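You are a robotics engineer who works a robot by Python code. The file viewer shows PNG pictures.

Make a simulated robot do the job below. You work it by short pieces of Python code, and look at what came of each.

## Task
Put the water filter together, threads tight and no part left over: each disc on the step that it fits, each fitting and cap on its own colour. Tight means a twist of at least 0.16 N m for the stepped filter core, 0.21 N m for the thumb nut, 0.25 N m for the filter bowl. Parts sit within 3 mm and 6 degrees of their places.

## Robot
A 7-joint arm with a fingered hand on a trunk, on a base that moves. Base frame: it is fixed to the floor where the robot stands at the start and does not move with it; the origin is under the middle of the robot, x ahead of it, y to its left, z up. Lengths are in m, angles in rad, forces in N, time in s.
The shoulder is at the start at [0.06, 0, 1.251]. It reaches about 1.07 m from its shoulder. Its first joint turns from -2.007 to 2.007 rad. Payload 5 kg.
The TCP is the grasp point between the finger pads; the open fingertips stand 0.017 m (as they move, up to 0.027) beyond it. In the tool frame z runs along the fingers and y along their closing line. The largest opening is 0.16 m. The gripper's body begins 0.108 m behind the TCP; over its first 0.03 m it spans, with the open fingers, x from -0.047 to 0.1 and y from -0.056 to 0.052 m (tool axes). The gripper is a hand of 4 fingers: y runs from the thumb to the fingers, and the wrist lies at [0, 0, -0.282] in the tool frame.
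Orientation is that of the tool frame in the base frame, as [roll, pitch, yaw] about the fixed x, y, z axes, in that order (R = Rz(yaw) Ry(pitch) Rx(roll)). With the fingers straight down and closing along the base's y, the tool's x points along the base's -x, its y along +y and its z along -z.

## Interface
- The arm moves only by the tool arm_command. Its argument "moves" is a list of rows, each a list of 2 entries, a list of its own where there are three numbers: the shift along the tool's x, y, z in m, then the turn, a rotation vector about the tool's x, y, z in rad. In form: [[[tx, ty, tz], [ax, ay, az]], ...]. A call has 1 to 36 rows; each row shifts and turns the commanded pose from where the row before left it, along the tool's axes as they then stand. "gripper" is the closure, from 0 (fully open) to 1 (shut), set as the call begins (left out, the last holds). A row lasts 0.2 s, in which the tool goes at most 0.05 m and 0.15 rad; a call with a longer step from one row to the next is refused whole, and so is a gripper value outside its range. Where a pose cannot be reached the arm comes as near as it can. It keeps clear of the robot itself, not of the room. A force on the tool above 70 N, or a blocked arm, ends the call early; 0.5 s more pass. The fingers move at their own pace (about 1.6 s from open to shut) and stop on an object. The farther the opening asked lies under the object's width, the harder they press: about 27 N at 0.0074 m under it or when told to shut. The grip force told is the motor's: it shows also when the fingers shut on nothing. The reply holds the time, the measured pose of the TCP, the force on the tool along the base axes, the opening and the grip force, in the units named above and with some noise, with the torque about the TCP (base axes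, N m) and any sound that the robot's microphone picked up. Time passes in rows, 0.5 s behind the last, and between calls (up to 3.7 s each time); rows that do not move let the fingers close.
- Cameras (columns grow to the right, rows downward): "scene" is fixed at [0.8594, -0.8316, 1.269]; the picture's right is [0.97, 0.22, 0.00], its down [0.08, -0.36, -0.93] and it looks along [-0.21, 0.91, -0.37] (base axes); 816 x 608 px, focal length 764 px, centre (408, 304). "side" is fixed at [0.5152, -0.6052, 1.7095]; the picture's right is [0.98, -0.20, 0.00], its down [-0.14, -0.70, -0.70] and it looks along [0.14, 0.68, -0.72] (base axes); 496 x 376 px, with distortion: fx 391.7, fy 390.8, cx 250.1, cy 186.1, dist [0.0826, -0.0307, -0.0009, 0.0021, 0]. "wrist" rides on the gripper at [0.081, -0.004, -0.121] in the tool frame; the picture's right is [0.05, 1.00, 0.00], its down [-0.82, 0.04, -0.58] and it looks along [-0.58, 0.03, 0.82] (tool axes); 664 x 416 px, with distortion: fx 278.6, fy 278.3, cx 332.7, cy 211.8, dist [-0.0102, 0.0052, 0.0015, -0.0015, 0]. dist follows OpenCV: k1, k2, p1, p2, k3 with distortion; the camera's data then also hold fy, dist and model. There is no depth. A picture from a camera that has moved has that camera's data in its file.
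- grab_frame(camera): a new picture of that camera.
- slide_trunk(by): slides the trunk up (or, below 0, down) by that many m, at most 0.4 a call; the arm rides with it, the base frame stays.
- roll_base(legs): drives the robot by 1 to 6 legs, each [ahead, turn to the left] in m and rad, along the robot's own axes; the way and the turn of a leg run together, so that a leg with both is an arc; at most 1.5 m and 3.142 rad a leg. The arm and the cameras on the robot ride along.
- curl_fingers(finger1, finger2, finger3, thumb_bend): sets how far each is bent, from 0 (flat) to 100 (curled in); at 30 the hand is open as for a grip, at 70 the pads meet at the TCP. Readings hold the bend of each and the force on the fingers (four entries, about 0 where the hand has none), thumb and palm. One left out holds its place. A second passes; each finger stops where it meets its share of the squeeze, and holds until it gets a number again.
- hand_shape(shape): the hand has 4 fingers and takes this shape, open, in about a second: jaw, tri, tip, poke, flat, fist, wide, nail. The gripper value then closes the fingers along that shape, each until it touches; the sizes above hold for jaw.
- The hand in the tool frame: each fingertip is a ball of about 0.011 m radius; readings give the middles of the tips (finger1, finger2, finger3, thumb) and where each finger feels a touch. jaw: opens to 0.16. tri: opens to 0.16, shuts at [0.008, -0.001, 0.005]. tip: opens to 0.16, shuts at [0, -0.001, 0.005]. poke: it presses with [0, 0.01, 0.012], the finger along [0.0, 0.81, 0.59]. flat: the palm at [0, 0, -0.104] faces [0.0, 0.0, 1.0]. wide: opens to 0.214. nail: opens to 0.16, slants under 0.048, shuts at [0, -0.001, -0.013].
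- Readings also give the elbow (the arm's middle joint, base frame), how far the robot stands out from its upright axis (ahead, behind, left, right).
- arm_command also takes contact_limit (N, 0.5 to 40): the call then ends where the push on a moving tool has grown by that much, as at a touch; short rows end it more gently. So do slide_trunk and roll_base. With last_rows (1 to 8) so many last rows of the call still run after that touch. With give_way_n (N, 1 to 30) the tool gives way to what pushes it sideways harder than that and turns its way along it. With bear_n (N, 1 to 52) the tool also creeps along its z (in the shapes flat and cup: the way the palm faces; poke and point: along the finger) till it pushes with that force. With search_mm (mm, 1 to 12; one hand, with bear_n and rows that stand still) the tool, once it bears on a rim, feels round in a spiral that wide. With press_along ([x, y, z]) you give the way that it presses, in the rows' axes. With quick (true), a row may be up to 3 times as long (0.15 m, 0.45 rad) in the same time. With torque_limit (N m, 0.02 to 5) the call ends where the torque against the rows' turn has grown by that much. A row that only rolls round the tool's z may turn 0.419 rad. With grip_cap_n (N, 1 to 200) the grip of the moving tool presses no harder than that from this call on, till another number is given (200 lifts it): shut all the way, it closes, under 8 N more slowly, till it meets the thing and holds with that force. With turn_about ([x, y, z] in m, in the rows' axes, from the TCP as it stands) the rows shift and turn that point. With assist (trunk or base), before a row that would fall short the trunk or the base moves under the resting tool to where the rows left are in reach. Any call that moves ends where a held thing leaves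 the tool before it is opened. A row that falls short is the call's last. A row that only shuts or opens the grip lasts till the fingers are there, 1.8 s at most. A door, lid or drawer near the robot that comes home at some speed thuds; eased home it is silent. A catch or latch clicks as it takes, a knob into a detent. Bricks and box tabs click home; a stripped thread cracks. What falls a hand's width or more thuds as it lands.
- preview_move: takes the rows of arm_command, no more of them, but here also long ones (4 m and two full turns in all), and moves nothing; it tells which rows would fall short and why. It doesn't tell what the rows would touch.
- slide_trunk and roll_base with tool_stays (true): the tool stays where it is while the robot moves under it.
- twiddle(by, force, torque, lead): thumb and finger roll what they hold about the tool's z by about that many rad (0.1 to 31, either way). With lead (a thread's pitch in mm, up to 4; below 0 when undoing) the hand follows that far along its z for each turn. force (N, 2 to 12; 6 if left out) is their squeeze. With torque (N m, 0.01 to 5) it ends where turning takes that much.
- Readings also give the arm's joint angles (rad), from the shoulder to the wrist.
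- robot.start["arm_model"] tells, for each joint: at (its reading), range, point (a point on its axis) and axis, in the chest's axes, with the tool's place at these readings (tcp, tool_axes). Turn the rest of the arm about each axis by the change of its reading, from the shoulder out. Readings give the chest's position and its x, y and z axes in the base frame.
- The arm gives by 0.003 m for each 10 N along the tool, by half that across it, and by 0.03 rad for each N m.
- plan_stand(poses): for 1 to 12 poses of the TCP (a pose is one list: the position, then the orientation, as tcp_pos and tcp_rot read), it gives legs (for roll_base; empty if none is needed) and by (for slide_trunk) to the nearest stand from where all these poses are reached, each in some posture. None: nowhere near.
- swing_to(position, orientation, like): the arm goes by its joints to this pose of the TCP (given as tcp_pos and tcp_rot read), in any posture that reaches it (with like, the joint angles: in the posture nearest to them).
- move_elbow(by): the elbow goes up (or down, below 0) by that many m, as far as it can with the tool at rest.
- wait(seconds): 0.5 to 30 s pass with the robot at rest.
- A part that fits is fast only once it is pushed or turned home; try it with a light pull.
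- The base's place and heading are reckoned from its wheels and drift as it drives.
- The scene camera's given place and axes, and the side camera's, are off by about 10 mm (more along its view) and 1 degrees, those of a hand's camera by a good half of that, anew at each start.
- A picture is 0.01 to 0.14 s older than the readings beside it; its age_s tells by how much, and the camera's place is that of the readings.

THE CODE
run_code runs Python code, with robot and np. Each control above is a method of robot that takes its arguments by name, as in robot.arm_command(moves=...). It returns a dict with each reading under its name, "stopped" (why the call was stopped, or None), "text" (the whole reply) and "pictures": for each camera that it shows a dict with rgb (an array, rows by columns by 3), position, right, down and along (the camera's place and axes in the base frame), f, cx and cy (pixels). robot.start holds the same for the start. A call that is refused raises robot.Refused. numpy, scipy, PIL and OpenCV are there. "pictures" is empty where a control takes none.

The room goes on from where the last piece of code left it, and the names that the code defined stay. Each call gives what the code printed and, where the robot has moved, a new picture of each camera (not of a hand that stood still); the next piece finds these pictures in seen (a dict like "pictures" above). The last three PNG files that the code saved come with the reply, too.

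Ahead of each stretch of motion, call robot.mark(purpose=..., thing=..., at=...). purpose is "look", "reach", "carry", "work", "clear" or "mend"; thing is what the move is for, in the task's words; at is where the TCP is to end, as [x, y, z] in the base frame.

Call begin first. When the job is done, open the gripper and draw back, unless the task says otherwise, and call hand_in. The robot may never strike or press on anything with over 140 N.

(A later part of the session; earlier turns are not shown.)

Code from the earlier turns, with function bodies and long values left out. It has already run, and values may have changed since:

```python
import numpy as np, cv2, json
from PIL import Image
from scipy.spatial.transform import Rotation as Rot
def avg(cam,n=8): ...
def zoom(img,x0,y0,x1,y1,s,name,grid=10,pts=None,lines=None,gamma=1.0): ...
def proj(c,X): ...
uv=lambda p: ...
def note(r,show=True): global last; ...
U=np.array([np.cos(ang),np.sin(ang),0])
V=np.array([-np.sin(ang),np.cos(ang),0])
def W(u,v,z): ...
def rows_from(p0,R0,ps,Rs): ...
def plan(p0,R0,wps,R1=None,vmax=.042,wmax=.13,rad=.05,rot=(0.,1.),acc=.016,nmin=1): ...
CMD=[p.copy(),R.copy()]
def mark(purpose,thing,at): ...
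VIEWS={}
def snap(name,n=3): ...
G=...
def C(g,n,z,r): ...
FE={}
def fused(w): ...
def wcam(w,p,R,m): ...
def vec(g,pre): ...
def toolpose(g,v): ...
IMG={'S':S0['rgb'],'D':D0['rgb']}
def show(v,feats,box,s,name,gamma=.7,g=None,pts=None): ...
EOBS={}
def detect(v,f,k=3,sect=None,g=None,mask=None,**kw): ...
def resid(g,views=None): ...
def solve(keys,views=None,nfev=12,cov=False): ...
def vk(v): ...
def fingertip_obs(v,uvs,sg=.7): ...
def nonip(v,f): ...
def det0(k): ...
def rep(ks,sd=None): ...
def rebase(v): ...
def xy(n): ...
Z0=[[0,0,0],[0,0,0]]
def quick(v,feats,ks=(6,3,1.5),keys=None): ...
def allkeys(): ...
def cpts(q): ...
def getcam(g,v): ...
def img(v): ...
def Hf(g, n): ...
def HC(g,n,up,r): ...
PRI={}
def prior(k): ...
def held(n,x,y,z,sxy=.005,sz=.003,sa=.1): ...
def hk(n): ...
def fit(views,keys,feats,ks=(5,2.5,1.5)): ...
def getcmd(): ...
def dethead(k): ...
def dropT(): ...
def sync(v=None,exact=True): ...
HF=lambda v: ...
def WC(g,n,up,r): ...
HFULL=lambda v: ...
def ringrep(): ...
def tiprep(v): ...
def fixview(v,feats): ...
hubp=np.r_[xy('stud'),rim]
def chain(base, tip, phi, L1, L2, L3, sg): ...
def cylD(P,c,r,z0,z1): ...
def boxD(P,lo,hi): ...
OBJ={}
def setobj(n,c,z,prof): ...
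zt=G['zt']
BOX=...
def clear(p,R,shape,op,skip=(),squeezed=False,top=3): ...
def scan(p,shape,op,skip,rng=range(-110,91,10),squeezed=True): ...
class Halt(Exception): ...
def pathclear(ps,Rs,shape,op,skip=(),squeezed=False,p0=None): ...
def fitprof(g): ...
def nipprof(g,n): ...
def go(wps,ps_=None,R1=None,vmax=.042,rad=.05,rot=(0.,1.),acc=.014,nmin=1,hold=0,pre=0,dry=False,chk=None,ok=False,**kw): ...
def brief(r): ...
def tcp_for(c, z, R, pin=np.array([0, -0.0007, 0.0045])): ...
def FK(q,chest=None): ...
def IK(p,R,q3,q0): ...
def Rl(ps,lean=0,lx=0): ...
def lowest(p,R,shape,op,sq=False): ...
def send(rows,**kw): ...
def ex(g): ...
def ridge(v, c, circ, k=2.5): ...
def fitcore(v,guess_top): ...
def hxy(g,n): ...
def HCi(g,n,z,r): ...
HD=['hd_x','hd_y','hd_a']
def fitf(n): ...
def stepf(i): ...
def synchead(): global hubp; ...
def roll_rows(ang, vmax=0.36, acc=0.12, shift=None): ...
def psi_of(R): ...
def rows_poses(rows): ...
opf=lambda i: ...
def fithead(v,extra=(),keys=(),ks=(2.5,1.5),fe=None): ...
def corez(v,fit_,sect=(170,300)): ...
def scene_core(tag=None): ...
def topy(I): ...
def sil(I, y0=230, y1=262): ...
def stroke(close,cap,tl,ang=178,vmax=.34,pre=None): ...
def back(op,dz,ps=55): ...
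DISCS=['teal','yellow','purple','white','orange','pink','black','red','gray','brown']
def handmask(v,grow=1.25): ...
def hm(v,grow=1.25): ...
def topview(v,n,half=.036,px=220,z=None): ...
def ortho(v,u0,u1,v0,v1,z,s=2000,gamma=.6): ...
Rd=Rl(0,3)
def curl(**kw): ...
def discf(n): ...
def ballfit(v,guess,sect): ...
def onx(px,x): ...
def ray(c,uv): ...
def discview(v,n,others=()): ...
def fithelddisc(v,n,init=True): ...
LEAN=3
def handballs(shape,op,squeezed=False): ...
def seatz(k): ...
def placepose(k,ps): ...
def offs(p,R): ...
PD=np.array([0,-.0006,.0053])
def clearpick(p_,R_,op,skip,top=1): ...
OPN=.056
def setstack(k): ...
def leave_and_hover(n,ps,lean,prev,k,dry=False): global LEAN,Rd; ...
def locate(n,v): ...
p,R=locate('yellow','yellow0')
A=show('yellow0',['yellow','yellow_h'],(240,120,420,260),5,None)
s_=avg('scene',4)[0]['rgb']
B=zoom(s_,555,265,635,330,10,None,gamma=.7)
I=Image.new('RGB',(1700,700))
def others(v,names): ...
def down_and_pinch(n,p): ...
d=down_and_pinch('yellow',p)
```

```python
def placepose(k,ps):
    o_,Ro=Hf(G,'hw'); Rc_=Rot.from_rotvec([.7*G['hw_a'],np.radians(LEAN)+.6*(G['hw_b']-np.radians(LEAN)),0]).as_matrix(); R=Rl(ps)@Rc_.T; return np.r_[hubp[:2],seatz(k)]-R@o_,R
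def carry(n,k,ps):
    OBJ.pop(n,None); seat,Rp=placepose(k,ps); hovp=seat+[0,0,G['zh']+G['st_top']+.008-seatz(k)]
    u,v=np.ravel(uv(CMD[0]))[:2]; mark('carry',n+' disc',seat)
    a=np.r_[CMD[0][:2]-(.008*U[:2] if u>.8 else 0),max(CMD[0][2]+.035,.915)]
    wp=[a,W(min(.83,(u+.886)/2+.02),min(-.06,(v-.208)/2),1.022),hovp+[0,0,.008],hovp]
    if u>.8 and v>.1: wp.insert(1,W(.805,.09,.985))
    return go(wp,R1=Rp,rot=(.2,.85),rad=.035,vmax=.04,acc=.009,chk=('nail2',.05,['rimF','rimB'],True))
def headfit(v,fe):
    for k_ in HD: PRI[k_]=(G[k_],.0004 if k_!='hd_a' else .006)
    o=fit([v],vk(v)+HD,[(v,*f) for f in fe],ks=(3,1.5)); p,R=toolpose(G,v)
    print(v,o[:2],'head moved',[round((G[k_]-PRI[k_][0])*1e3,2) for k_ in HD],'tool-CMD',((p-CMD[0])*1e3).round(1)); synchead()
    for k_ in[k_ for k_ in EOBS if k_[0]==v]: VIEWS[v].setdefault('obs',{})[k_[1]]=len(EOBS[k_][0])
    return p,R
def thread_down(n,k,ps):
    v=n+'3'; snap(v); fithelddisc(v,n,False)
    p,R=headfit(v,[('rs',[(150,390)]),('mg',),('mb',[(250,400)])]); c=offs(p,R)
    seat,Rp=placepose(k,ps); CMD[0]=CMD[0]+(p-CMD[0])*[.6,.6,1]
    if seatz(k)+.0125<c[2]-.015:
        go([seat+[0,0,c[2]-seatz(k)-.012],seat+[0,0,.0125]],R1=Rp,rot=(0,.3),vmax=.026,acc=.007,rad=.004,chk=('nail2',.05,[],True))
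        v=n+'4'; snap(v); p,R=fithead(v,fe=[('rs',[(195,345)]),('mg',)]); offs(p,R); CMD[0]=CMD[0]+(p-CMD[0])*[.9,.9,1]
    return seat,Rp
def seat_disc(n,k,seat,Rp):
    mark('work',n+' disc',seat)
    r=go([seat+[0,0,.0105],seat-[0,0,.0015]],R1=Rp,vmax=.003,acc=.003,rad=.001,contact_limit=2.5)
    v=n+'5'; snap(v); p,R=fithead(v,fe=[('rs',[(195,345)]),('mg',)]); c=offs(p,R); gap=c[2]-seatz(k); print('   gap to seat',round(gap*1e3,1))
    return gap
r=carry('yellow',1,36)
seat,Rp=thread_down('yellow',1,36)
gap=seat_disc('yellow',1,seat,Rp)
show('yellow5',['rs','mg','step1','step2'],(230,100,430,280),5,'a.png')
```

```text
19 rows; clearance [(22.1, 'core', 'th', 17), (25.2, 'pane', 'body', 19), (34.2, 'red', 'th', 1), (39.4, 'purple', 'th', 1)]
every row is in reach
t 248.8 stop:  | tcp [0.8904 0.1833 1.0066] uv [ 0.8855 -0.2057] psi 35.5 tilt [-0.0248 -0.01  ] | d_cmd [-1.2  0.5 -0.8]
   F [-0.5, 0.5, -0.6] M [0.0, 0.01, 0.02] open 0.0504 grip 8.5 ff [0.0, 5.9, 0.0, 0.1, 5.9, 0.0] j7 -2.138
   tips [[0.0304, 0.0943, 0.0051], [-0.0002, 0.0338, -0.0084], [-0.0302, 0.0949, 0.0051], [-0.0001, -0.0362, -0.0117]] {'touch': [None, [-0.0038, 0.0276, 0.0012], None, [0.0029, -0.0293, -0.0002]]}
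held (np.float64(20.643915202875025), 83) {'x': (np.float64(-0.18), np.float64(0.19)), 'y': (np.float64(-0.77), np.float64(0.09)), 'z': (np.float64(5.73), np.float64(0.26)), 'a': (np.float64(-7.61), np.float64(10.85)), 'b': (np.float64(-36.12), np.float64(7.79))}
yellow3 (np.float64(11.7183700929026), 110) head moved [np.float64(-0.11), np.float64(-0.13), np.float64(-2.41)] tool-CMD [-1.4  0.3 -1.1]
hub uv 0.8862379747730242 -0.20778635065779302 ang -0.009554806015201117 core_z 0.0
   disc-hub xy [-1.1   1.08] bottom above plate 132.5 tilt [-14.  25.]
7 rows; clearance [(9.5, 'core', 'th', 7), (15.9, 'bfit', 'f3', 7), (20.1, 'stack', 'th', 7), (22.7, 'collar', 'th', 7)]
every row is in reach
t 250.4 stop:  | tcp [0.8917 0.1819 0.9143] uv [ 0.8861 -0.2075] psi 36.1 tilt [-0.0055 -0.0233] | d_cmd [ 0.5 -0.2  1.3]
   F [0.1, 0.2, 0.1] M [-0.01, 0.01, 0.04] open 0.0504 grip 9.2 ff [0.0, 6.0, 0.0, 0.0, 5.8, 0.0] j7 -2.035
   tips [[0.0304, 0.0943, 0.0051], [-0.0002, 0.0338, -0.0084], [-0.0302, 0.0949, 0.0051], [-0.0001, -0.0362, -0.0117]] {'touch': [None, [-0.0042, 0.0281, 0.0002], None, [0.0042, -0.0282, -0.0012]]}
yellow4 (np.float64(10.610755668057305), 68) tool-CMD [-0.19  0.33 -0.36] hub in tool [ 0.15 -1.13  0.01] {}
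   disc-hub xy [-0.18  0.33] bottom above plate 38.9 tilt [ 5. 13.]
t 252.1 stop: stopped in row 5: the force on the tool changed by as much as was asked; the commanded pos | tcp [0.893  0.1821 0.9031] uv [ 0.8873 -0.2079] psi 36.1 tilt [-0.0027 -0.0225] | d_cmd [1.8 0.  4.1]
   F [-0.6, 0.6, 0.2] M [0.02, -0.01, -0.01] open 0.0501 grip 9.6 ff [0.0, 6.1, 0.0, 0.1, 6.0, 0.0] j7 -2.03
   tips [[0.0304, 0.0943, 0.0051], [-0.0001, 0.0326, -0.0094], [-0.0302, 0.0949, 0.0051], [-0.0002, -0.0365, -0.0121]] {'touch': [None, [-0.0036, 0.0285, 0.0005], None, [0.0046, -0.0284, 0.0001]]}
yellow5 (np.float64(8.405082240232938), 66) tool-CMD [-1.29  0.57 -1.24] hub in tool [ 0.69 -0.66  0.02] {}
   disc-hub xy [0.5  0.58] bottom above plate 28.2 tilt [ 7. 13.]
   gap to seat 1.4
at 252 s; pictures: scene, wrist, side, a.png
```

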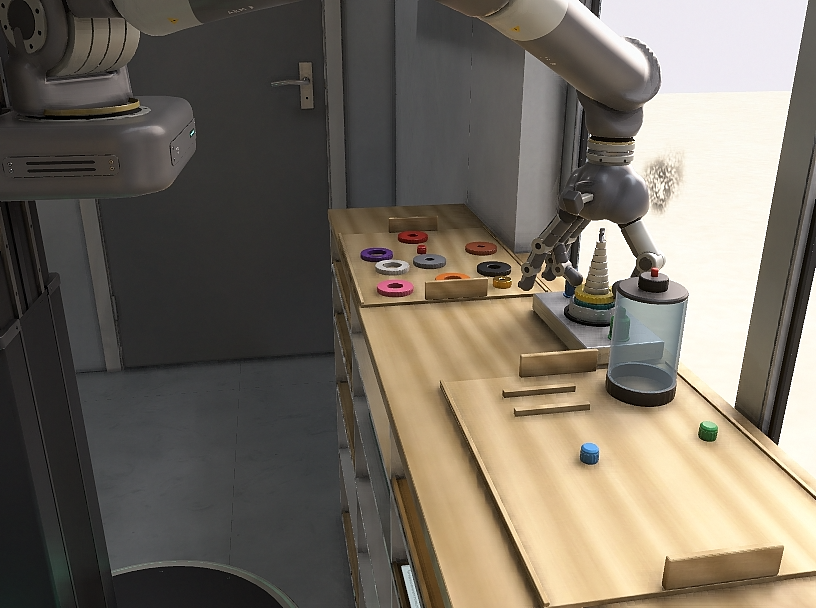

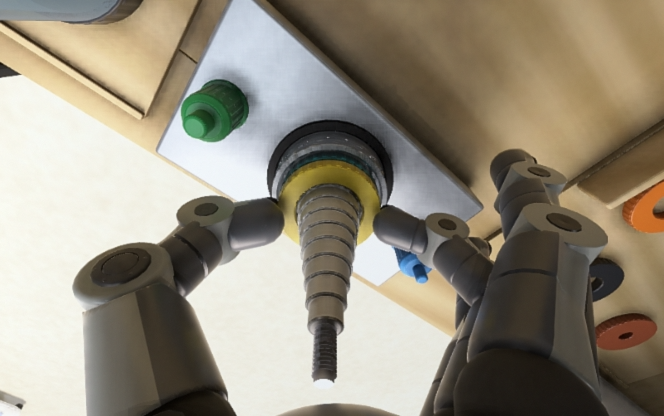

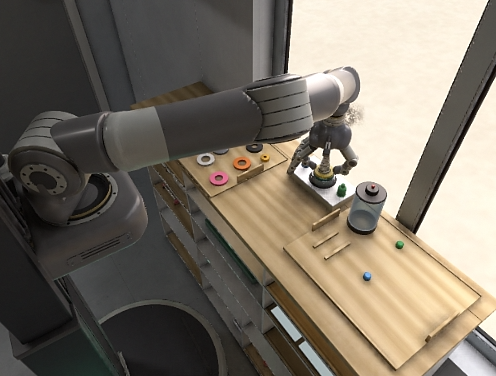

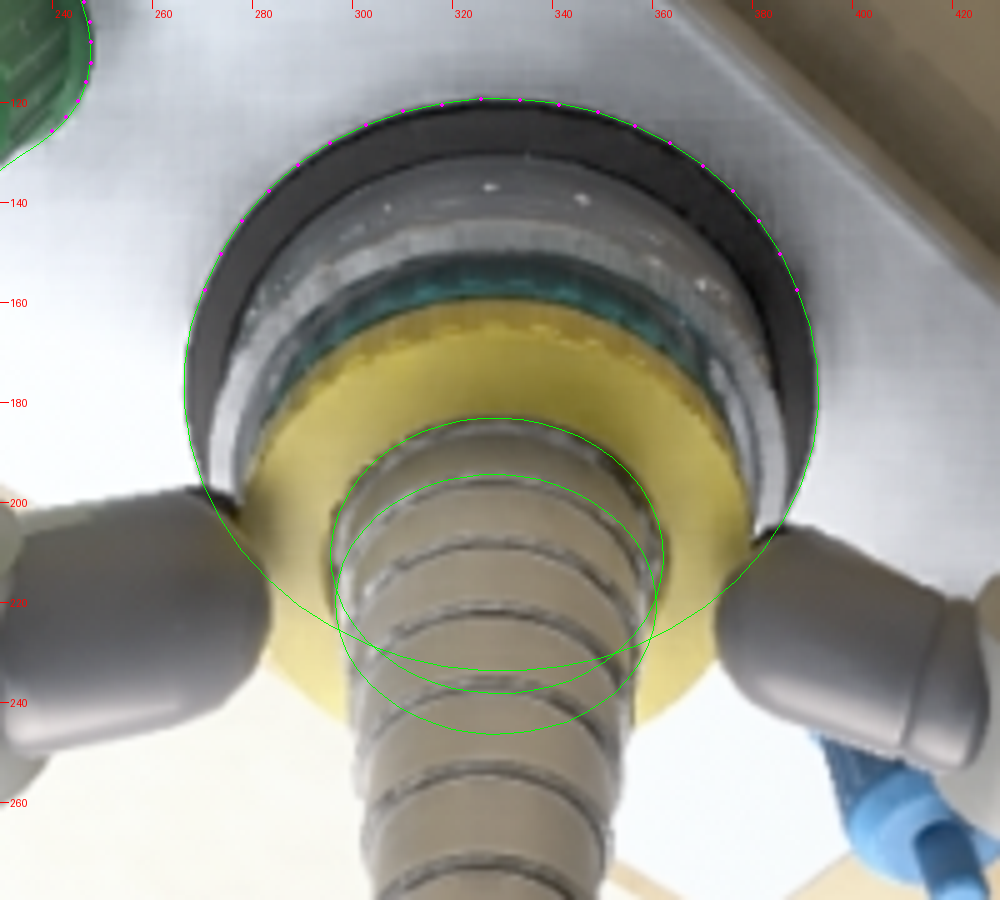

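```python
FE['rcap']=('hull',lambda g:[C(g,'rcap',g['zt'],g['rcap_r']),C(g,'rcap',g['zt']+g['rcap_h']-.002,g['rcap_r']),C(g,'rcap',g['zt']+g['rcap_h'],g['rcap_r']-.002)],{'mode':'chroma','thr':5})
FE['nut']=('hull',lambda g:[C(g,'nut',g['zt'],g['nut_r']),C(g,'nut',g['zt']+g['nut_h']-.0007,g['nut_r']),C(g,'nut',g['zt']+g['nut_h'],g['nut_r']-.0007)],{'mode':'chroma','thr':4})
others('teal11',['pink','white']); others('yellow3',['orange']); others('yellow0',['white']); others('co11',['black'])
for k_ in('rcap_x','rcap_y','rcap_r','rcap_h'): PRI[k_]=(G[k_],.003)
o=fit(['yellow0','yellow1'],['rcap_x','rcap_y','rcap_r','rcap_h'],[('yellow0','rcap'),('yellow1','rcap')]); print(o[:2],uv(np.r_[xy('rcap'),0]),G['rcap_r'],G['rcap_h']); setobj('rcap',xy('rcap'),zt,[(G['rcap_r'],0,G['rcap_h'])])
for n in DISCS[2:]: print(n,np.ravel(uv(np.r_[xy(n),0]))[:2])
def yawtable(n,rng,lean=0):
    for ps in rng:
        R_=Rl(ps,lean); print(ps,[(float(a),b,c) for a,b,c in clearpick(tcp_for(xy(n),zt,R_,PD),R_,OPN,[n],3)])
yawtable('purple',range(-70,91,10))
```

```text
pink 27 180 [-0.7 -0.6] hole 13.04
   white 30 161 [-0.5 -3.1] hole 15.98
   orange 22 181 [-0.5 -0.2] hole 14.7
   white 18 96 [0.1 0.2] hole 16.0
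   black 57 95 [ 2.1 -0.9] hole 11.5
(np.float64(37.51839324792358), 242) [[0.7204 0.1776 0.    ]] 0.008263833623581412 0.013078431347803994
purple [0.6365 0.1694]
white [0.6523 0.0963]
orange [0.7383 0.0109]
pink [ 0.6393 -0.0041]
black [0.8223 0.0545]
red [0.7214 0.2633]
gray [0.7213 0.1155]
brown [0.8311 0.1709]
-70 [(-9.0, 'red', 'f1'), (-0.8, 'rimF', 'th'), (12.1, 'rcap', 'f2')]
-60 [(-9.0, 'red', 'f1'), (0.9, 'rimF', 'th'), (16.9, 'rcap', 'f3')]
-50 [(-9.0, 'red', 'f1'), (3.4, 'rimF', 'th'), (22.7, 'white', 'th')]
-40 [(-9.0, 'red', 'f3'), (7.2, 'rimF', 'th'), (15.8, 'white', 'th')]
-30 [(-9.0, 'red', 'f3'), (8.8, 'white', 'th'), (11.2, 'h1', 'f1')]
-20 [(-9.0, 'red', 'f3'), (2.3, 'white', 'th'), (18.9, 'rimF', 'th')]
-10 [(-2.3, 'white', 'th'), (-2.0, 'red', 'f3'), (14.1, 'h1', 'f3')]
0 [(-4.8, 'white', 'th'), (11.0, 'rimF', 'f1'), (13.4, 'h1', 'f3')]
10 [(-5.2, 'white', 'th'), (2.3, 'rimF', 'f1'), (30.3, 'h1', 'f3')]
20 [(-5.1, 'white', 'th'), (9.3, 'rimF', 'f1'), (24.7, 'gray', 'th')]
30 [(-3.7, 'white', 'th'), (6.4, 'rimF', 'f3'), (17.1, 'gray', 'th')]
40 [(-0.0, 'white', 'th'), (2.4, 'rimF', 'f3'), (11.8, 'gray', 'th')]
50 [(5.0, 'rimF', 'f2'), (5.8, 'white', 'th'), (9.2, 'gray', 'th')]
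60 [(2.5, 'rimF', 'f2'), (8.9, 'gray', 'th'), (12.7, 'white', 'th')]
70 [(1.0, 'rimF', 'f2'), (10.1, 'gray', 'th'), (19.3, 'rcap', 'th')]
80 [(0.1, 'rimF', 'f2'), (12.2, 'rcap', 'th'), (14.0, 'gray', 'th')]
90 [(-0.2, 'rimF', 'f2'), (8.6, 'rcap', 'th'), (20.6, 'gray', 'th')]
at 252 s; pictures: none, as the robot has not moved
```

```python
CMD[:]=getcmd()
r=leave_and_hover('purple',50,0,'yellow',2)
p,R=locate('purple','purple0')
print(clearpick(tcp_for(xy('purple'),zt,Rd,PD),Rd,OPN,['purple'],3))
A=show('purple0',['purple','purple_h','white','gray'],(140,100,480,280),3,None); s_=avg('scene',4)[0]['rgb']; B=zoom(s_,555,265,635,330,8,None,gamma=.7)
I=Image.new('RGB',(1660,540)); I.paste(A,(0,0)); I.paste(B,(1020,0)); I.save('a.png')
```

```text
t 253.0 stop:  | tcp [0.8933 0.1821 0.9065] uv [ 0.8876 -0.208 ] psi 36.1 tilt [-0.0027 -0.0225] | d_cmd [ 1.1  0.7 -0.9]
   F [-0.4, 0.9, -0.7] M [0.02, -0.02, -0.03] open 0.0538 grip 0.1 ff [0.0, 0.0, 0.0, 0.1, 0.0, 0.0] j7 -2.033
   tips [[0.03, 0.1032, 0.0005], [-0.0006, 0.0364, -0.0055], [-0.0293, 0.1028, 0.0013], [-0.0001, -0.0402, -0.0078]] {}
19 rows; clearance [(11.4, 'purple', 'th', 19), (11.7, 'core', 'f2', 1), (15.3, 'white', 'th', 19), (19.1, 'rimF', 'f2', 19)]
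every row is in reach
t 257.2 stop:  | tcp [0.5076 0.4208 0.8672] uv [0.637  0.1701] psi 50.1 tilt [-0.0017  0.0036] | d_cmd [ 0.8  0.7 -1.1]
   F [0.3, 0.3, 0.4] M [0.01, 0.0, 0.02] open 0.0558 grip 0.0 ff [0.1, 0.0, 0.0, 0.1, 0.0, 0.1] j7 -1.138
   tips [[0.0307, 0.1221, -0.0125], [0.0, 0.0377, -0.0061], [-0.0303, 0.1249, -0.0156], [0.0001, -0.041, -0.0072]] {}
purple (np.float64(4.31906683419294), 92) moved [-0.2 -0.1] hole r 17.52 tool-CMD [ 0.1  0.2 -1.1] disc in tool [ 0.4 -0.5 20.7]
[(np.float64(4.9), 'rimF', 'f2'), (np.float64(5.7), 'white', 'th'), (np.float64(9.3), 'gray', 'th')]
at 257 s; pictures: scene, wrist, side, a.png
```

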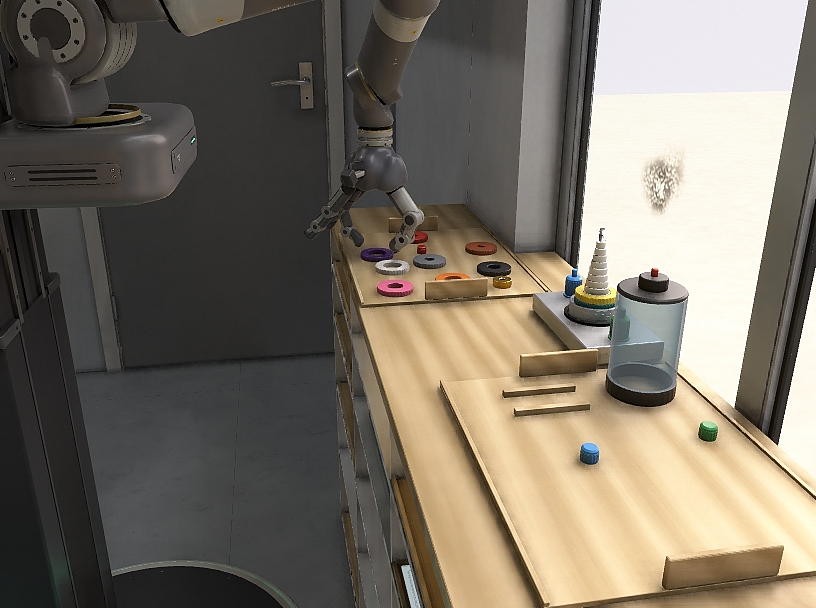

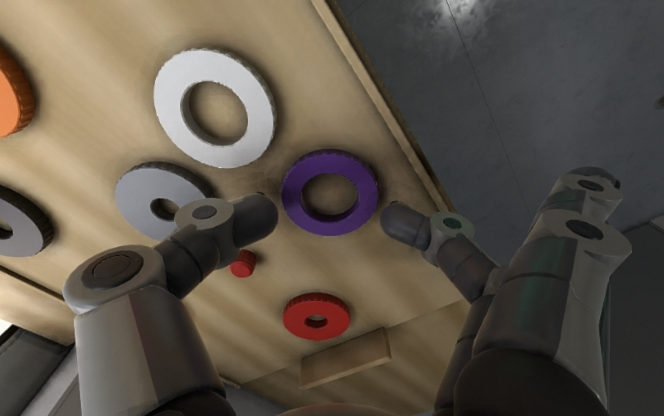

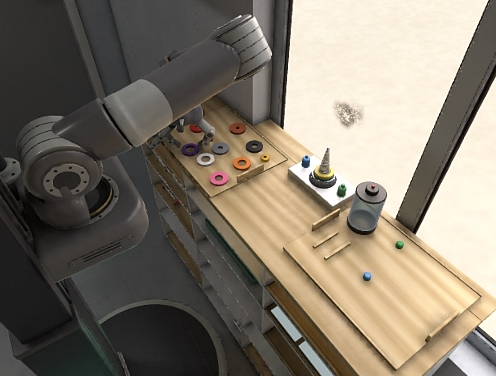

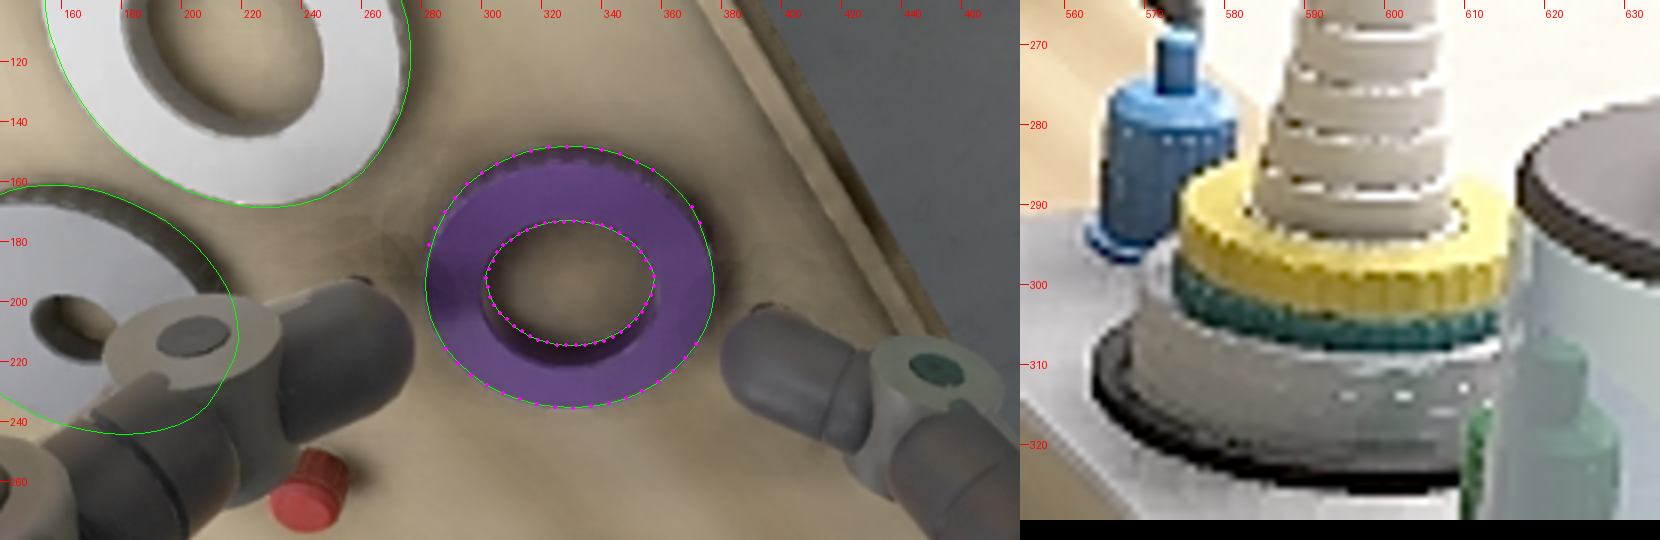

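```python
def down_and_pinch(n,p):
    pd=tcp_for(xy(n),zt,Rd,PD); CMD[0]=CMD[0]+(p-CMD[0])*[.8,.8,1]
    r=go([pd+[0,0,.0115],pd-[0,0,.002]],vmax=.0034,acc=.0034,rad=.002,contact_limit=3)
    p,R=discview(n+'1',n); d=R.T@(np.r_[xy(n),zt]-p)
    if not(abs(d[0])<.003 and abs(d[1]+.0006)<.002 and d[2]<.0068): raise Halt('not down round the disc')
    CMD[:]=getcmd()
    r=send([[list(CMD[1].T@np.array([0,0,-.001])),[0,0,0]]]*2+[Z0]*3,gripper=1-.034/.16,grip_cap_n=9); ff=r['finger forces']
    if not(min(ff[1],ff[4])>1.8 and .0445<r['opening']<.055): raise Halt('doubtful pinch')
    held('hw',0,-.0007,d[2],sxy=.003,sz=.0003,sa=.06); G['hw_a']=.015; G['hw_b']=np.radians(LEAN); PRI['hw_b']=(G['hw_b'],.06)
    return d
def carry(n,k,ps):
    OBJ.pop(n,None); seat,Rp=placepose(k,ps); hovp=seat+[0,0,G['zh']+G['st_top']+.008-seatz(k)]
    u,v=np.ravel(uv(CMD[0]))[:2]; mark('carry',n+' disc',seat)
    a=np.r_[CMD[0][:2]-(.008*U[:2] if u>.8 else 0),max(CMD[0][2]+.035,.925)]
    wp=[a,W(min(.83,(u+.886)/2+.02),min(-.06,(v-.208)/2),1.022),hovp+[0,0,.008],hovp]
    if u>.8 and v>.1: wp.insert(1,W(.805,.09,.985))
    up=[[list(CMD[1].T@np.array([0,0,z])),[0,0,0]] for z in(.002,.004)]; p0=CMD[0]+[0,0,.006]
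    ps_,Rs_=plan(p0,CMD[1],wp,Rp,rot=(.2,.85),rad=.035,vmax=.04,acc=.009); rows=up+rows_from(p0,CMD[1],ps_,Rs_)
    c=pathclear(ps_[1:],Rs_[1:],'nail2',.05,['rimF','rimB'],True,p0=ps_[0]); q=robot.preview_move(moves=rows)['text'].split('\n')[0]; print(len(rows),'rows',c,q)
    if c[0][0]<0 or 'every row' not in q: raise Halt('path')
    r=send(rows); ff=r['finger forces']
    if r['stopped'] or min(ff[1],ff[4])<3: raise Halt('carry: %s'%r['stopped'])
def finish(n,k,ps):
    d=down_and_pinch(n,p); carry(n,k,ps); seat,Rp=thread_down(n,k,ps); gap=seat_disc(n,k,seat,Rp)
    show(n+'5',['rs','mg','step%d'%k],(230,100,430,280),5,'a.png'); return gap
others('purple0',['white','red'])
gap=finish('purple',2,42)
```

```text
white 11 168 [ 0.  -0.8] hole 16.03
   red 11 154 [-0.1 -0.6] hole 10.51
t 259.1 stop: stopped in row 6: the force on the tool changed by as much as was asked; the commanded pos | tcp [0.5076 0.4198 0.8528] uv [0.6366 0.1691] psi 50.1 tilt [0.0002 0.0031] | d_cmd [ 1.  -0.2  3. ]
   F [-0.2, -0.3, 1.1] M [0.0, -0.03, -0.01] open 0.0558 grip 0.0 ff [0.0, 0.1, 0.0, 0.1, 0.8, 0.1] j7 -1.121
   tips [[0.0307, 0.1221, -0.0125], [0.0, 0.0377, -0.0061], [-0.0303, 0.1249, -0.0156], [0.0002, -0.0399, -0.0082]] {'touch': [None, None, None, [0.0027, -0.0365, 0.006]]}
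(np.float64(7.495260945752969), 72) tool-CMD [-1.  -0.5 -0.2] disc in tool [-0.6 -0.4  6.1]
t 260.6 stop:  | tcp [0.5076 0.4198 0.8524] uv [0.6366 0.1691] psi 50.1 tilt [-0.0017  0.0036] | d_cmd [ 0.3 -0.3  1.8]
   F [0.3, 0.0, 1.3] M [0.0, 0.03, 0.03] open 0.0509 grip 5.0 ff [0.1, 2.5, 0.0, 0.0, 2.5, 0.0] j7 -1.122
   tips [[0.0294, 0.1125, -0.005], [-0.0001, 0.0336, -0.0087], [-0.0297, 0.1098, -0.0041], [-0.0002, -0.0369, -0.0112]] {'mean force': [-0.29, 0.14, 2.24], 'touch': [None, [-0.0013, 0.028, -0.0037], None, [0.0012, -0.0295, -0.0041]]}
19 rows [(22.6, 'core', 'th', 14), (23.0, 'white', 'th', 1), (25.7, 'gray', 'th', 1), (26.9, 'pane', 'th', 16)] every row is in reach
t 264.8 stop:  | tcp [0.8914 0.1805 1.008 ] uv [ 0.8852 -0.2087] psi 42.1 tilt [-0.0093  0.0051] | d_cmd [ 0.  -1.5  0.1]
   F [-0.2, -0.2, 0.4] M [-0.01, -0.02, 0.01] open 0.0499 grip 8.5 ff [0.0, 6.0, 0.1, 0.0, 6.0, 0.0] j7 -2.239
   tips [[0.0298, 0.0949, 0.0045], [-0.0003, 0.0327, -0.0114], [-0.0302, 0.0955, 0.005], [-0.0002, -0.0372, -0.012]] {'touch': [None, [-0.0044, 0.0279, -0.0001], None, [0.0025, -0.0288, -0.0004]]}
held (np.float64(15.055404453440893), 87) {'x': (np.float64(-1.86), np.float64(0.19)), 'y': (np.float64(-0.85), np.float64(0.09)), 'z': (np.float64(6.34), np.float64(0.25)), 'a': (np.float64(0.28), np.float64(9.31)), 'b': (np.float64(-55.16), np.float64(6.99))}
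purple3 (np.float64(11.022047682292133), 108) head moved [np.float64(0.02), np.float64(-0.23), np.float64(0.19)] tool-CMD [-1.  -1.1 -0.2]
hub uv 0.8861594960084852 -0.2080002130630213 ang -0.009366421355350759 core_z 0.0
   disc-hub xy [-0.15  0.74] bottom above plate 133.4 tilt [11. 56.]
7 rows; clearance [(11.0, 'core', 'th', 7), (20.6, 'stack', 'th', 7), (25.7, 'pane', 'body', 3), (28.1, 'bfit', 'f3', 7)]
every row is in reach
t 266.6 stop:  | tcp [0.8909 0.1804 0.9232] uv [ 0.8847 -0.2086] psi 42.0 tilt [-0.014 -0.031] | d_cmd [0.4 0.1 0.5]
   F [0.9, -0.1, -0.9] M [-0.01, 0.01, -0.03] open 0.0499 grip 8.6 ff [0.0, 5.9, 0.1, 0.0, 6.0, 0.0] j7 -2.161
   tips [[0.0298, 0.0949, 0.0045], [-0.0003, 0.0327, -0.0114], [-0.0302, 0.0955, 0.005], [-0.0002, -0.0372, -0.012]] {'touch': [None, [-0.0049, 0.0279, 0.0], None, [0.0031, -0.0292, -0.0001]]}
purple4 (np.float64(10.651024772647514), 73) tool-CMD [-0.46  0.9  -0.68] hub in tool [-1.   -1.62 -0.04] {}
   disc-hub xy [-0.47  0.91] bottom above plate 47.6 tilt [ 7. 21.]
t 268.0 stop:  | tcp [0.8911 0.18   0.9105] uv [ 0.8847 -0.209 ] psi 42.0 tilt [-0.014 -0.031] | d_cmd [ 0.6 -0.3  1.8]
   F [0.1, 0.3, 0.4] M [-0.01, 0.01, 0.02] open 0.0496 grip 9.1 ff [0.1, 6.5, 0.1, 0.0, 6.3, 0.1] j7 -2.154
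   tips [[0.0298, 0.0949, 0.0045], [-0.0003, 0.0327, -0.0114], [-0.0302, 0.0955, 0.005], [-0.0002, -0.0372, -0.012]] {'touch': [None, [-0.0052, 0.0277, -0.0005], None, [0.0037, -0.0289, -0.0005]]}
purple5 (np.float64(8.652258899474106), 72) tool-CMD [0.32 0.23 0.4 ] hub in tool [-1.31 -0.64 -0.04] {}
   disc-hub xy [0.32 0.23] bottom above plate 34.7 tilt [ 9. 20.]
   gap to seat -1.1
at 268 s; pictures: scene, wrist, side, a.png
```

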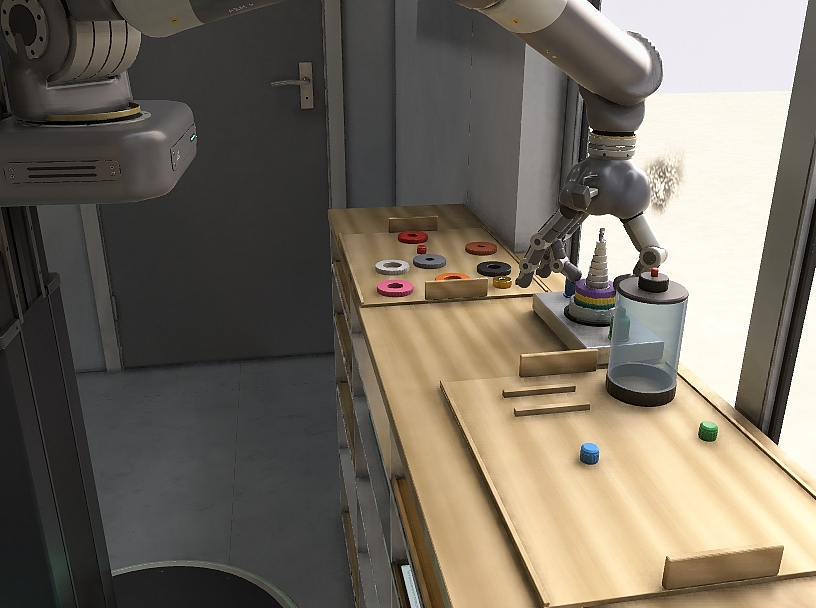

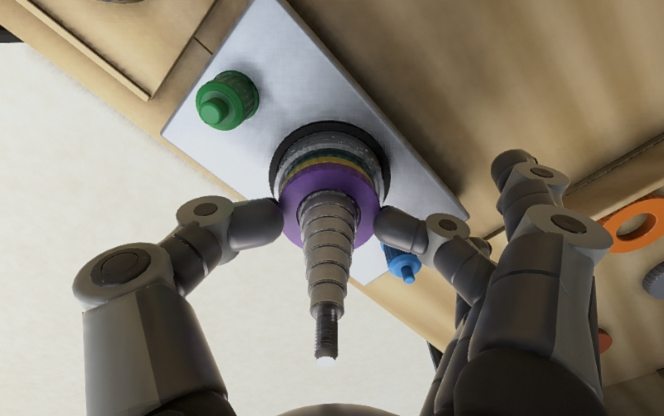

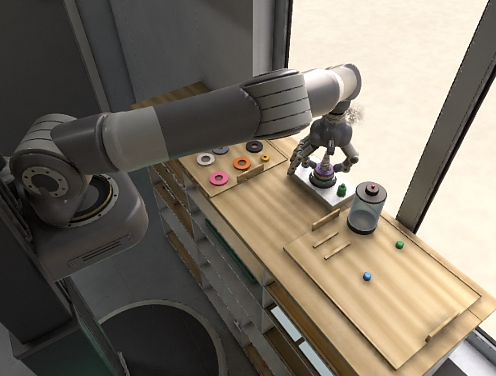

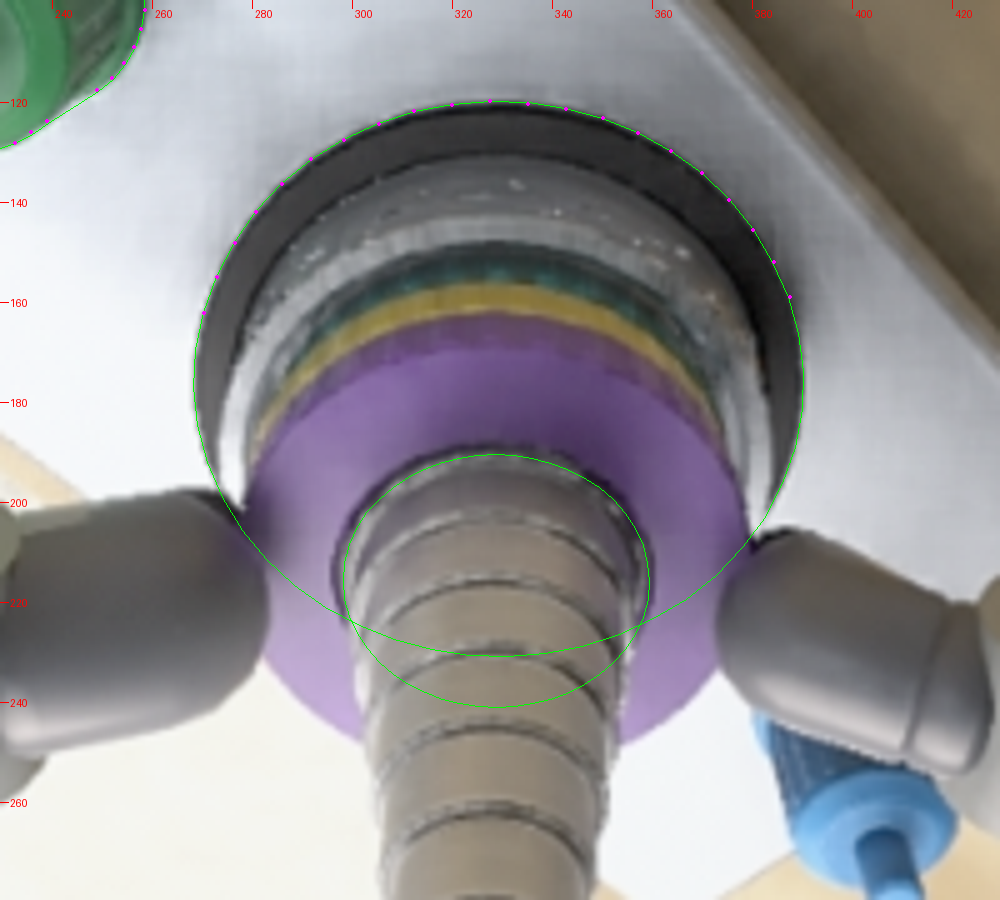

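```python
def bestyaw(n,rng=range(-100,91,2),lean=0,want=8):
    T=[]
    for ps in rng:
        R_=Rl(ps,lean); c_=clearpick(tcp_for(xy(n),zt,R_,PD),R_,OPN,[n],2); T.append((min(c_[0][0],want)-.03*abs(ps-38),ps,[(float(a),b,c) for a,b,c in c_]))
    T.sort(reverse=True); print(n,T[0][1:]); return T[0][1]
ps=bestyaw('white')
CMD[:]=getcmd()
r=leave_and_hover('white',ps,0,'purple',3)
p,R=locate('white','white0')
s_=avg('scene',4)[0]['rgb']; A=show('white0',['white','white_h'],(240,120,420,260),4,None); B=zoom(s_,555,255,635,325,8,None,gamma=.7)
I=Image.new('RGB',(1360,560)); I.paste(A,(0,0)); I.paste(B,(720,0)); I.save('b.png')
if abs(G['white_hr']-.0161)<.0006: gap=finish('white',3,36)
```

```text
white (36, [(8.3, 'rimF', 'f3'), (25.2, 'orange', 'th')])
t 268.9 stop:  | tcp [0.8926 0.1814 0.9144] uv [ 0.8867 -0.2084] psi 42.0 tilt [-0.014 -0.031] | d_cmd [1.  1.4 0.3]
   F [-0.5, -0.6, -0.6] M [0.0, 0.0, 0.05] open 0.0533 grip 0.1 ff [0.0, 0.0, 0.0, 0.0, 0.0, 0.1] j7 -2.155
   tips [[0.0294, 0.1041, -0.0006], [-0.0002, 0.0367, -0.0057], [-0.0303, 0.1047, -0.0002], [0.0003, -0.0385, -0.0071]] {}
17 rows; clearance [(11.4, 'white', 'th', 17), (13.0, 'core', 'f2', 1), (21.9, 'rimF', 'f3', 17), (25.0, 'pane', 'body', 1)]
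every row is in reach
t 272.7 stop:  | tcp [0.551  0.3602 0.8674] uv [0.6511 0.0969] psi 36.0 tilt [-0.0006 -0.0043] | d_cmd [-0.8  0.5 -0.9]
   F [-0.3, -0.6, 0.4] M [0.01, -0.05, -0.02] open 0.0559 grip 0.1 ff [0.1, 0.0, 0.0, 0.1, 0.0, 0.1] j7 -0.962
   tips [[0.0311, 0.1249, -0.0158], [-0.0003, 0.0388, -0.0052], [-0.0301, 0.1217, -0.0131], [0.0003, -0.0409, -0.0074]] {}
white (np.float64(11.876874373757207), 87) moved [ 0.3 -0.2] hole r 16.05 tool-CMD [-0.5  0.5 -1.5] disc in tool [ 0.1 -1.5 20.3]
t 274.7 stop: stopped in row 6: the force on the tool changed by as much as was asked; the commanded pos | tcp [0.5521 0.3594 0.8527] uv [0.6518 0.0957] psi 36.0 tilt [ 0.0022 -0.0035] | d_cmd [ 0.  -0.1  2.9]
   F [-0.3, 0.2, 1.0] M [0.0, -0.06, 0.01] open 0.0559 grip 0.0 ff [0.1, 0.0, 0.0, 0.0, 1.5, 0.0] j7 -0.944
   tips [[0.0311, 0.1249, -0.0158], [-0.0003, 0.0388, -0.0052], [-0.0301, 0.1217, -0.0131], [0.0003, -0.0409, -0.0074]] {'touch': [None, None, None, [-0.0018, -0.0371, 0.0071]]}
(np.float64(8.11409497324972), 61) tool-CMD [-0.4 -0.3 -0.3] disc in tool [-0.5 -0.7  5.9]
t 276.2 stop:  | tcp [0.552  0.3607 0.8513] uv [0.6522 0.0969] psi 36.0 tilt [ 0.0004 -0.0025] | d_cmd [-0.4  1.1  0.9]
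   F [0.3, 1.0, 1.2] M [0.0, 0.02, -0.02] open 0.0527 grip 5.2 ff [0.0, 3.2, 0.1, 0.0, 2.8, 0.0] j7 -0.944
   tips [[0.0301, 0.1121, -0.0044], [0.0003, 0.0352, -0.0078], [-0.0295, 0.1136, -0.0059], [-0.0001, -0.0382, -0.0099]] {'mean force': [-0.53, 0.11, 1.52], 'touch': [None, [0.0, 0.0261, -0.0041], None, [0.001, -0.0292, -0.0045]]}
18 rows [(22.5, 'core', 'th', 13), (28.4, 'pane', 'body', 15), (34.2, 'gray', 'th', 1), (35.6, 'orange', 'th', 1)] every row is in reach
t 280.3 stop:  | tcp [0.8902 0.1816 1.0085] uv [ 0.8846 -0.2072] psi 36.0 tilt [-0.0142  0.0045] | d_cmd [-1.2 -0.2  0.8]
   F [-0.2, 0.8, 0.9] M [-0.01, -0.04, 0.01] open 0.0499 grip 9.5 ff [0.0, 6.3, 0.0, 0.0, 6.6, 0.0] j7 -2.133
   tips [[0.0302, 0.0954, 0.0057], [0.0007, 0.0324, -0.01], [-0.0307, 0.0938, 0.0043], [0.0005, -0.0373, -0.0119]] {'touch': [None, [-0.0003, 0.0258, -0.0069], None, [0.0046, -0.0306, 0.0012]]}
held (np.float64(12.095140464950303), 64) {'x': (np.float64(-1.29), np.float64(0.2)), 'y': (np.float64(-1.13), np.float64(0.09)), 'z': (np.float64(5.64), np.float64(0.27)), 'a': (np.float64(-85.99), np.float64(9.37)), 'b': (np.float64(4.53), np.float64(8.0))}
white3 (np.float64(15.20681147203565), 110) head moved [np.float64(0.06), np.float64(-0.04), np.float64(-0.31)] tool-CMD [-1.5 -0.8 -0.9]
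hub uv 0.8861922657171596 -0.2080645264277366 ang -0.009671839401081192 core_z 0.0
   disc-hub xy [-0.59  0.14] bottom above plate 133.2 tilt [-90.  43.]
6 rows; clearance [(11.4, 'core', 'th', 6), (18.6, 'stack', 'f2', 6), (23.6, 'bfit', 'f3', 6), (31.3, 'pane', 'body', 1)]
every row is in reach
t 281.9 stop:  | tcp [0.8897 0.1826 0.9315] uv [ 0.8846 -0.2061] psi 36.0 tilt [ 0.0532 -0.031 ] | d_cmd [-0.4  1.5  0.7]
   F [-0.4, -0.1, -0.6] M [-0.02, -0.01, 0.0] open 0.0499 grip 8.9 ff [0.0, 6.3, 0.1, 0.1, 6.6, 0.0] j7 -1.962
   tips [[0.0302, 0.0954, 0.0057], [0.0007, 0.0324, -0.01], [-0.0307, 0.0938, 0.0043], [0.0005, -0.0373, -0.0119]] {'touch': [None, [-0.0001, 0.0259, -0.007], None, [0.0055, -0.0303, 0.0014]]}
white4 (np.float64(8.347839994269178), 69) tool-CMD [-0.81  0.86  0.16] hub in tool [-0.95 -2.6   0.16] {}
   disc-hub xy [-0.81  0.84] bottom above plate 57.5 tilt [-23.   7.]
t 283.7 stop: stopped in row 5: the force on the tool changed by as much as was asked; the commanded pos | tcp [0.8913 0.1814 0.919 ] uv [ 0.8855 -0.2078] psi 36.0 tilt [ 0.0532 -0.031 ] | d_cmd [1.2 0.3 2.2]
   F [-0.9, 1.8, -1.1] M [-0.01, 0.02, -0.01] open 0.0499 grip 9.2 ff [0.0, 6.4, 0.0, 0.0, 5.5, 0.0] j7 -1.955
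   tips [[0.0302, 0.0954, 0.0057], [-0.0008, 0.0342, -0.0113], [-0.0307, 0.0938, 0.0043], [0.0005, -0.0373, -0.0119]] {'touch': [None, [0.0003, 0.0265, -0.0081], None, [0.0049, -0.03, -0.0005]]}
white5 (np.float64(10.422117735134181), 68) tool-CMD [-0.28  0.1  -1.24] hub in tool [-0.47 -0.89  0.06] {}
   disc-hub xy [0.92 0.43] bottom above plate 44.2 tilt [-23.   8.]
   gap to seat -0.6
at 284 s; pictures: scene, wrist, side, b.png, a.png
```

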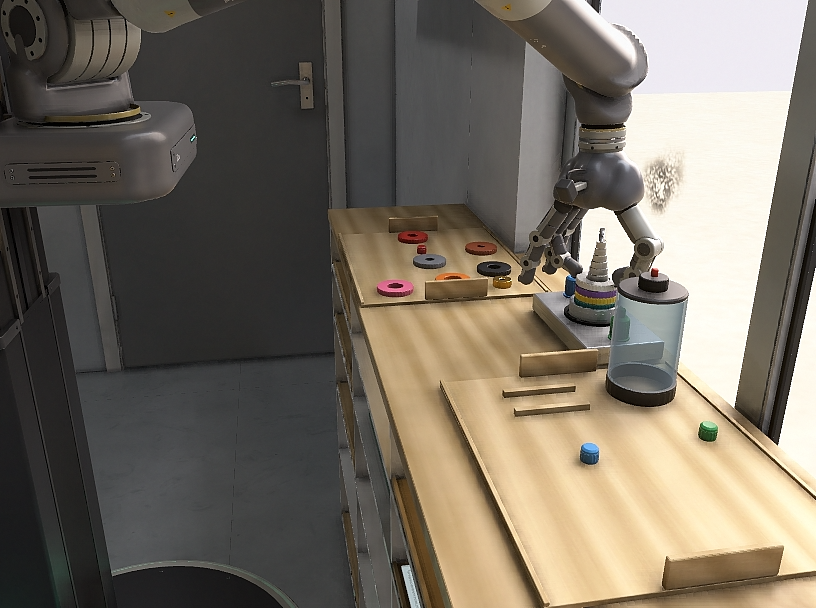

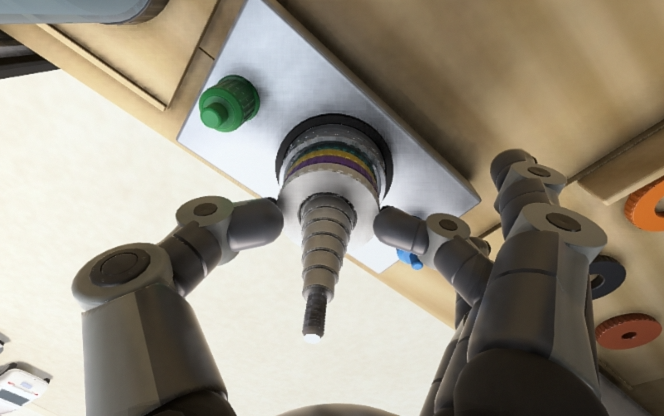

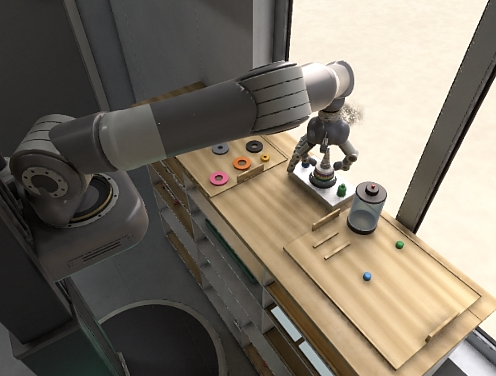

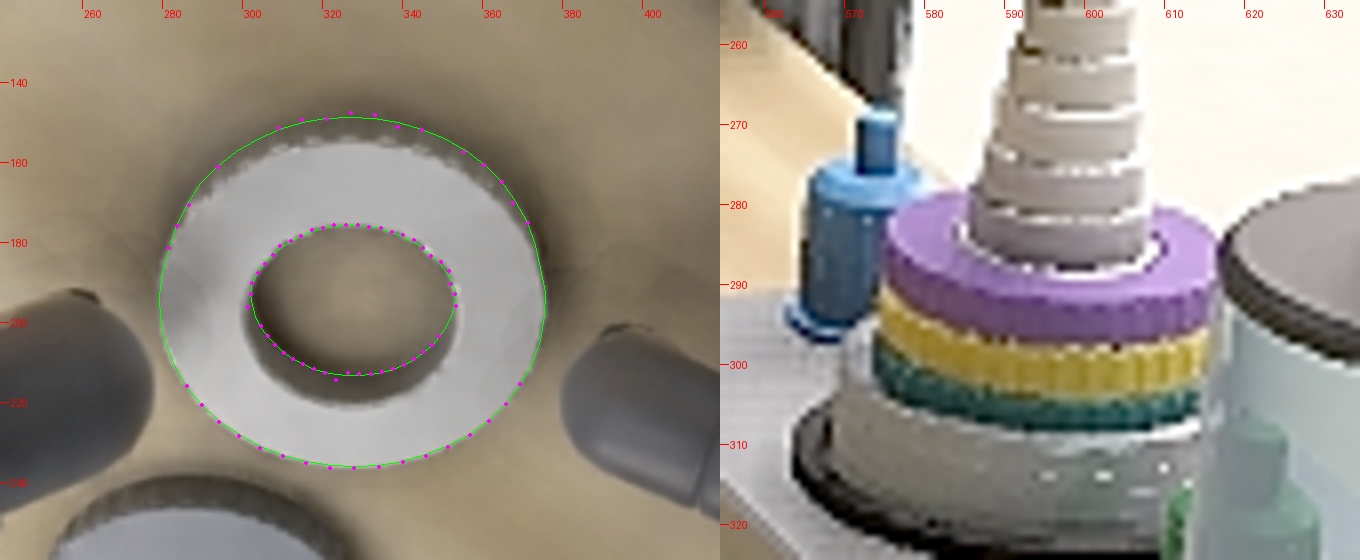

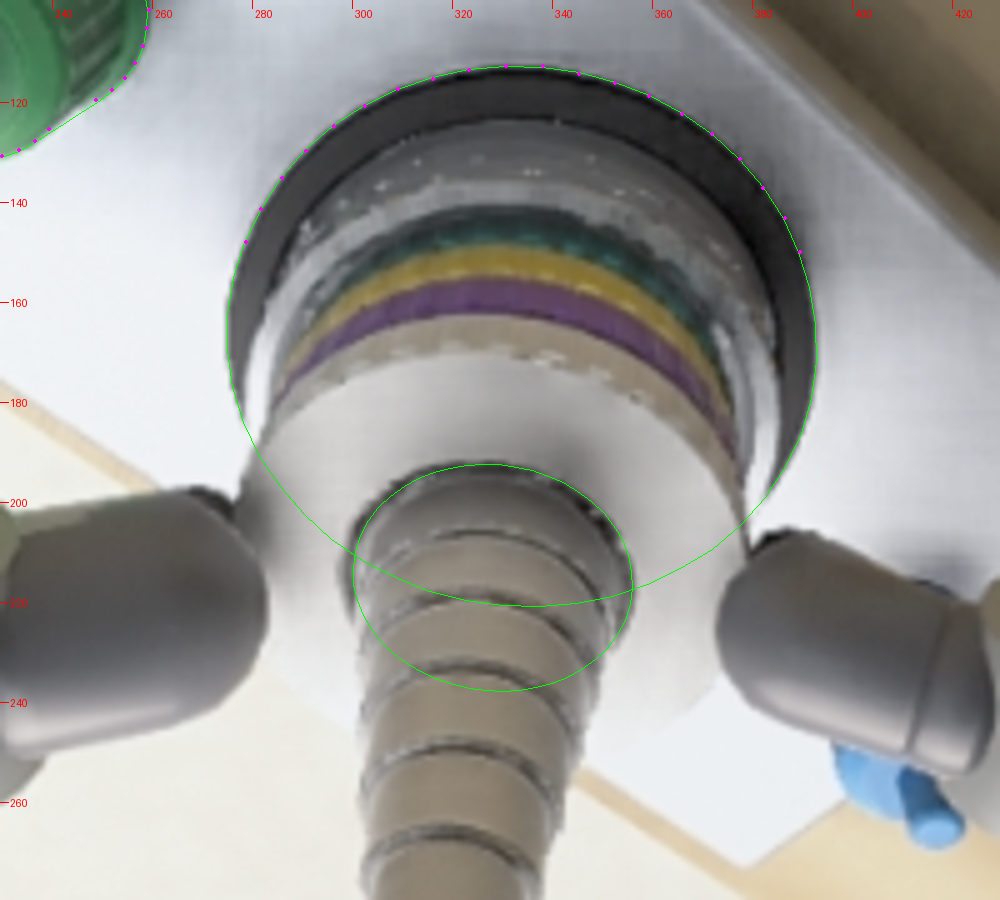

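```python
for k_ in('nut_x','nut_y','nut_r','nut_h'): PRI[k_]=(G[k_],.003)
vs=['teal11','yellow3','white3','bf3','co7']
o=fit(vs,['nut_x','nut_y','nut_r','nut_h'],[(v,'nut',None,dict(mask=hm(v,1.0))) for v in vs],ks=(4,2,1.5)); print(o[:2],uv(np.r_[xy('nut'),0]),G['nut_r'],G['nut_h']); setobj('nut',xy('nut'),zt,[(G['nut_r'],0,G['nut_h'])])
def boxlines(v,b):
    lo,hi=b; c=getcam(G,v); P=np.array([[W(a,b_,z) for a,b_ in((lo[0],lo[1]),(hi[0],lo[1]),(hi[0],hi[1]),(lo[0],hi[1]),(lo[0],lo[1]))] for z in(zt,hi[2])])
    return [proj(c,P[0]),proj(c,P[1])]
BOX['h2']=((.681,-.054,0),(.779,-.048,zt+.030))
I=Image.new('RGB',(1500,1000))
I.paste(zoom(img('white3'),464,30,664,230,4,None,gamma=.7,lines=boxlines('white3',BOX['h2'])),(0,0))
I.paste(zoom(img('co5'),100,0,275,100,4,None,gamma=.7,lines=boxlines('co5',BOX['h2'])),(800,0))
I.paste(zoom(IMG['S_d0'],410,260,520,310,6,None,gamma=.7,lines=boxlines('S_d0',BOX['h2'])),(800,420))
I.save('a.png')
```

```text
(np.float64(164.8854009949139), 651) [[ 0.8142 -0.0138  0.    ]] 0.014687841186271798 0.011233381857959262
at 284 s; pictures: a.png
```

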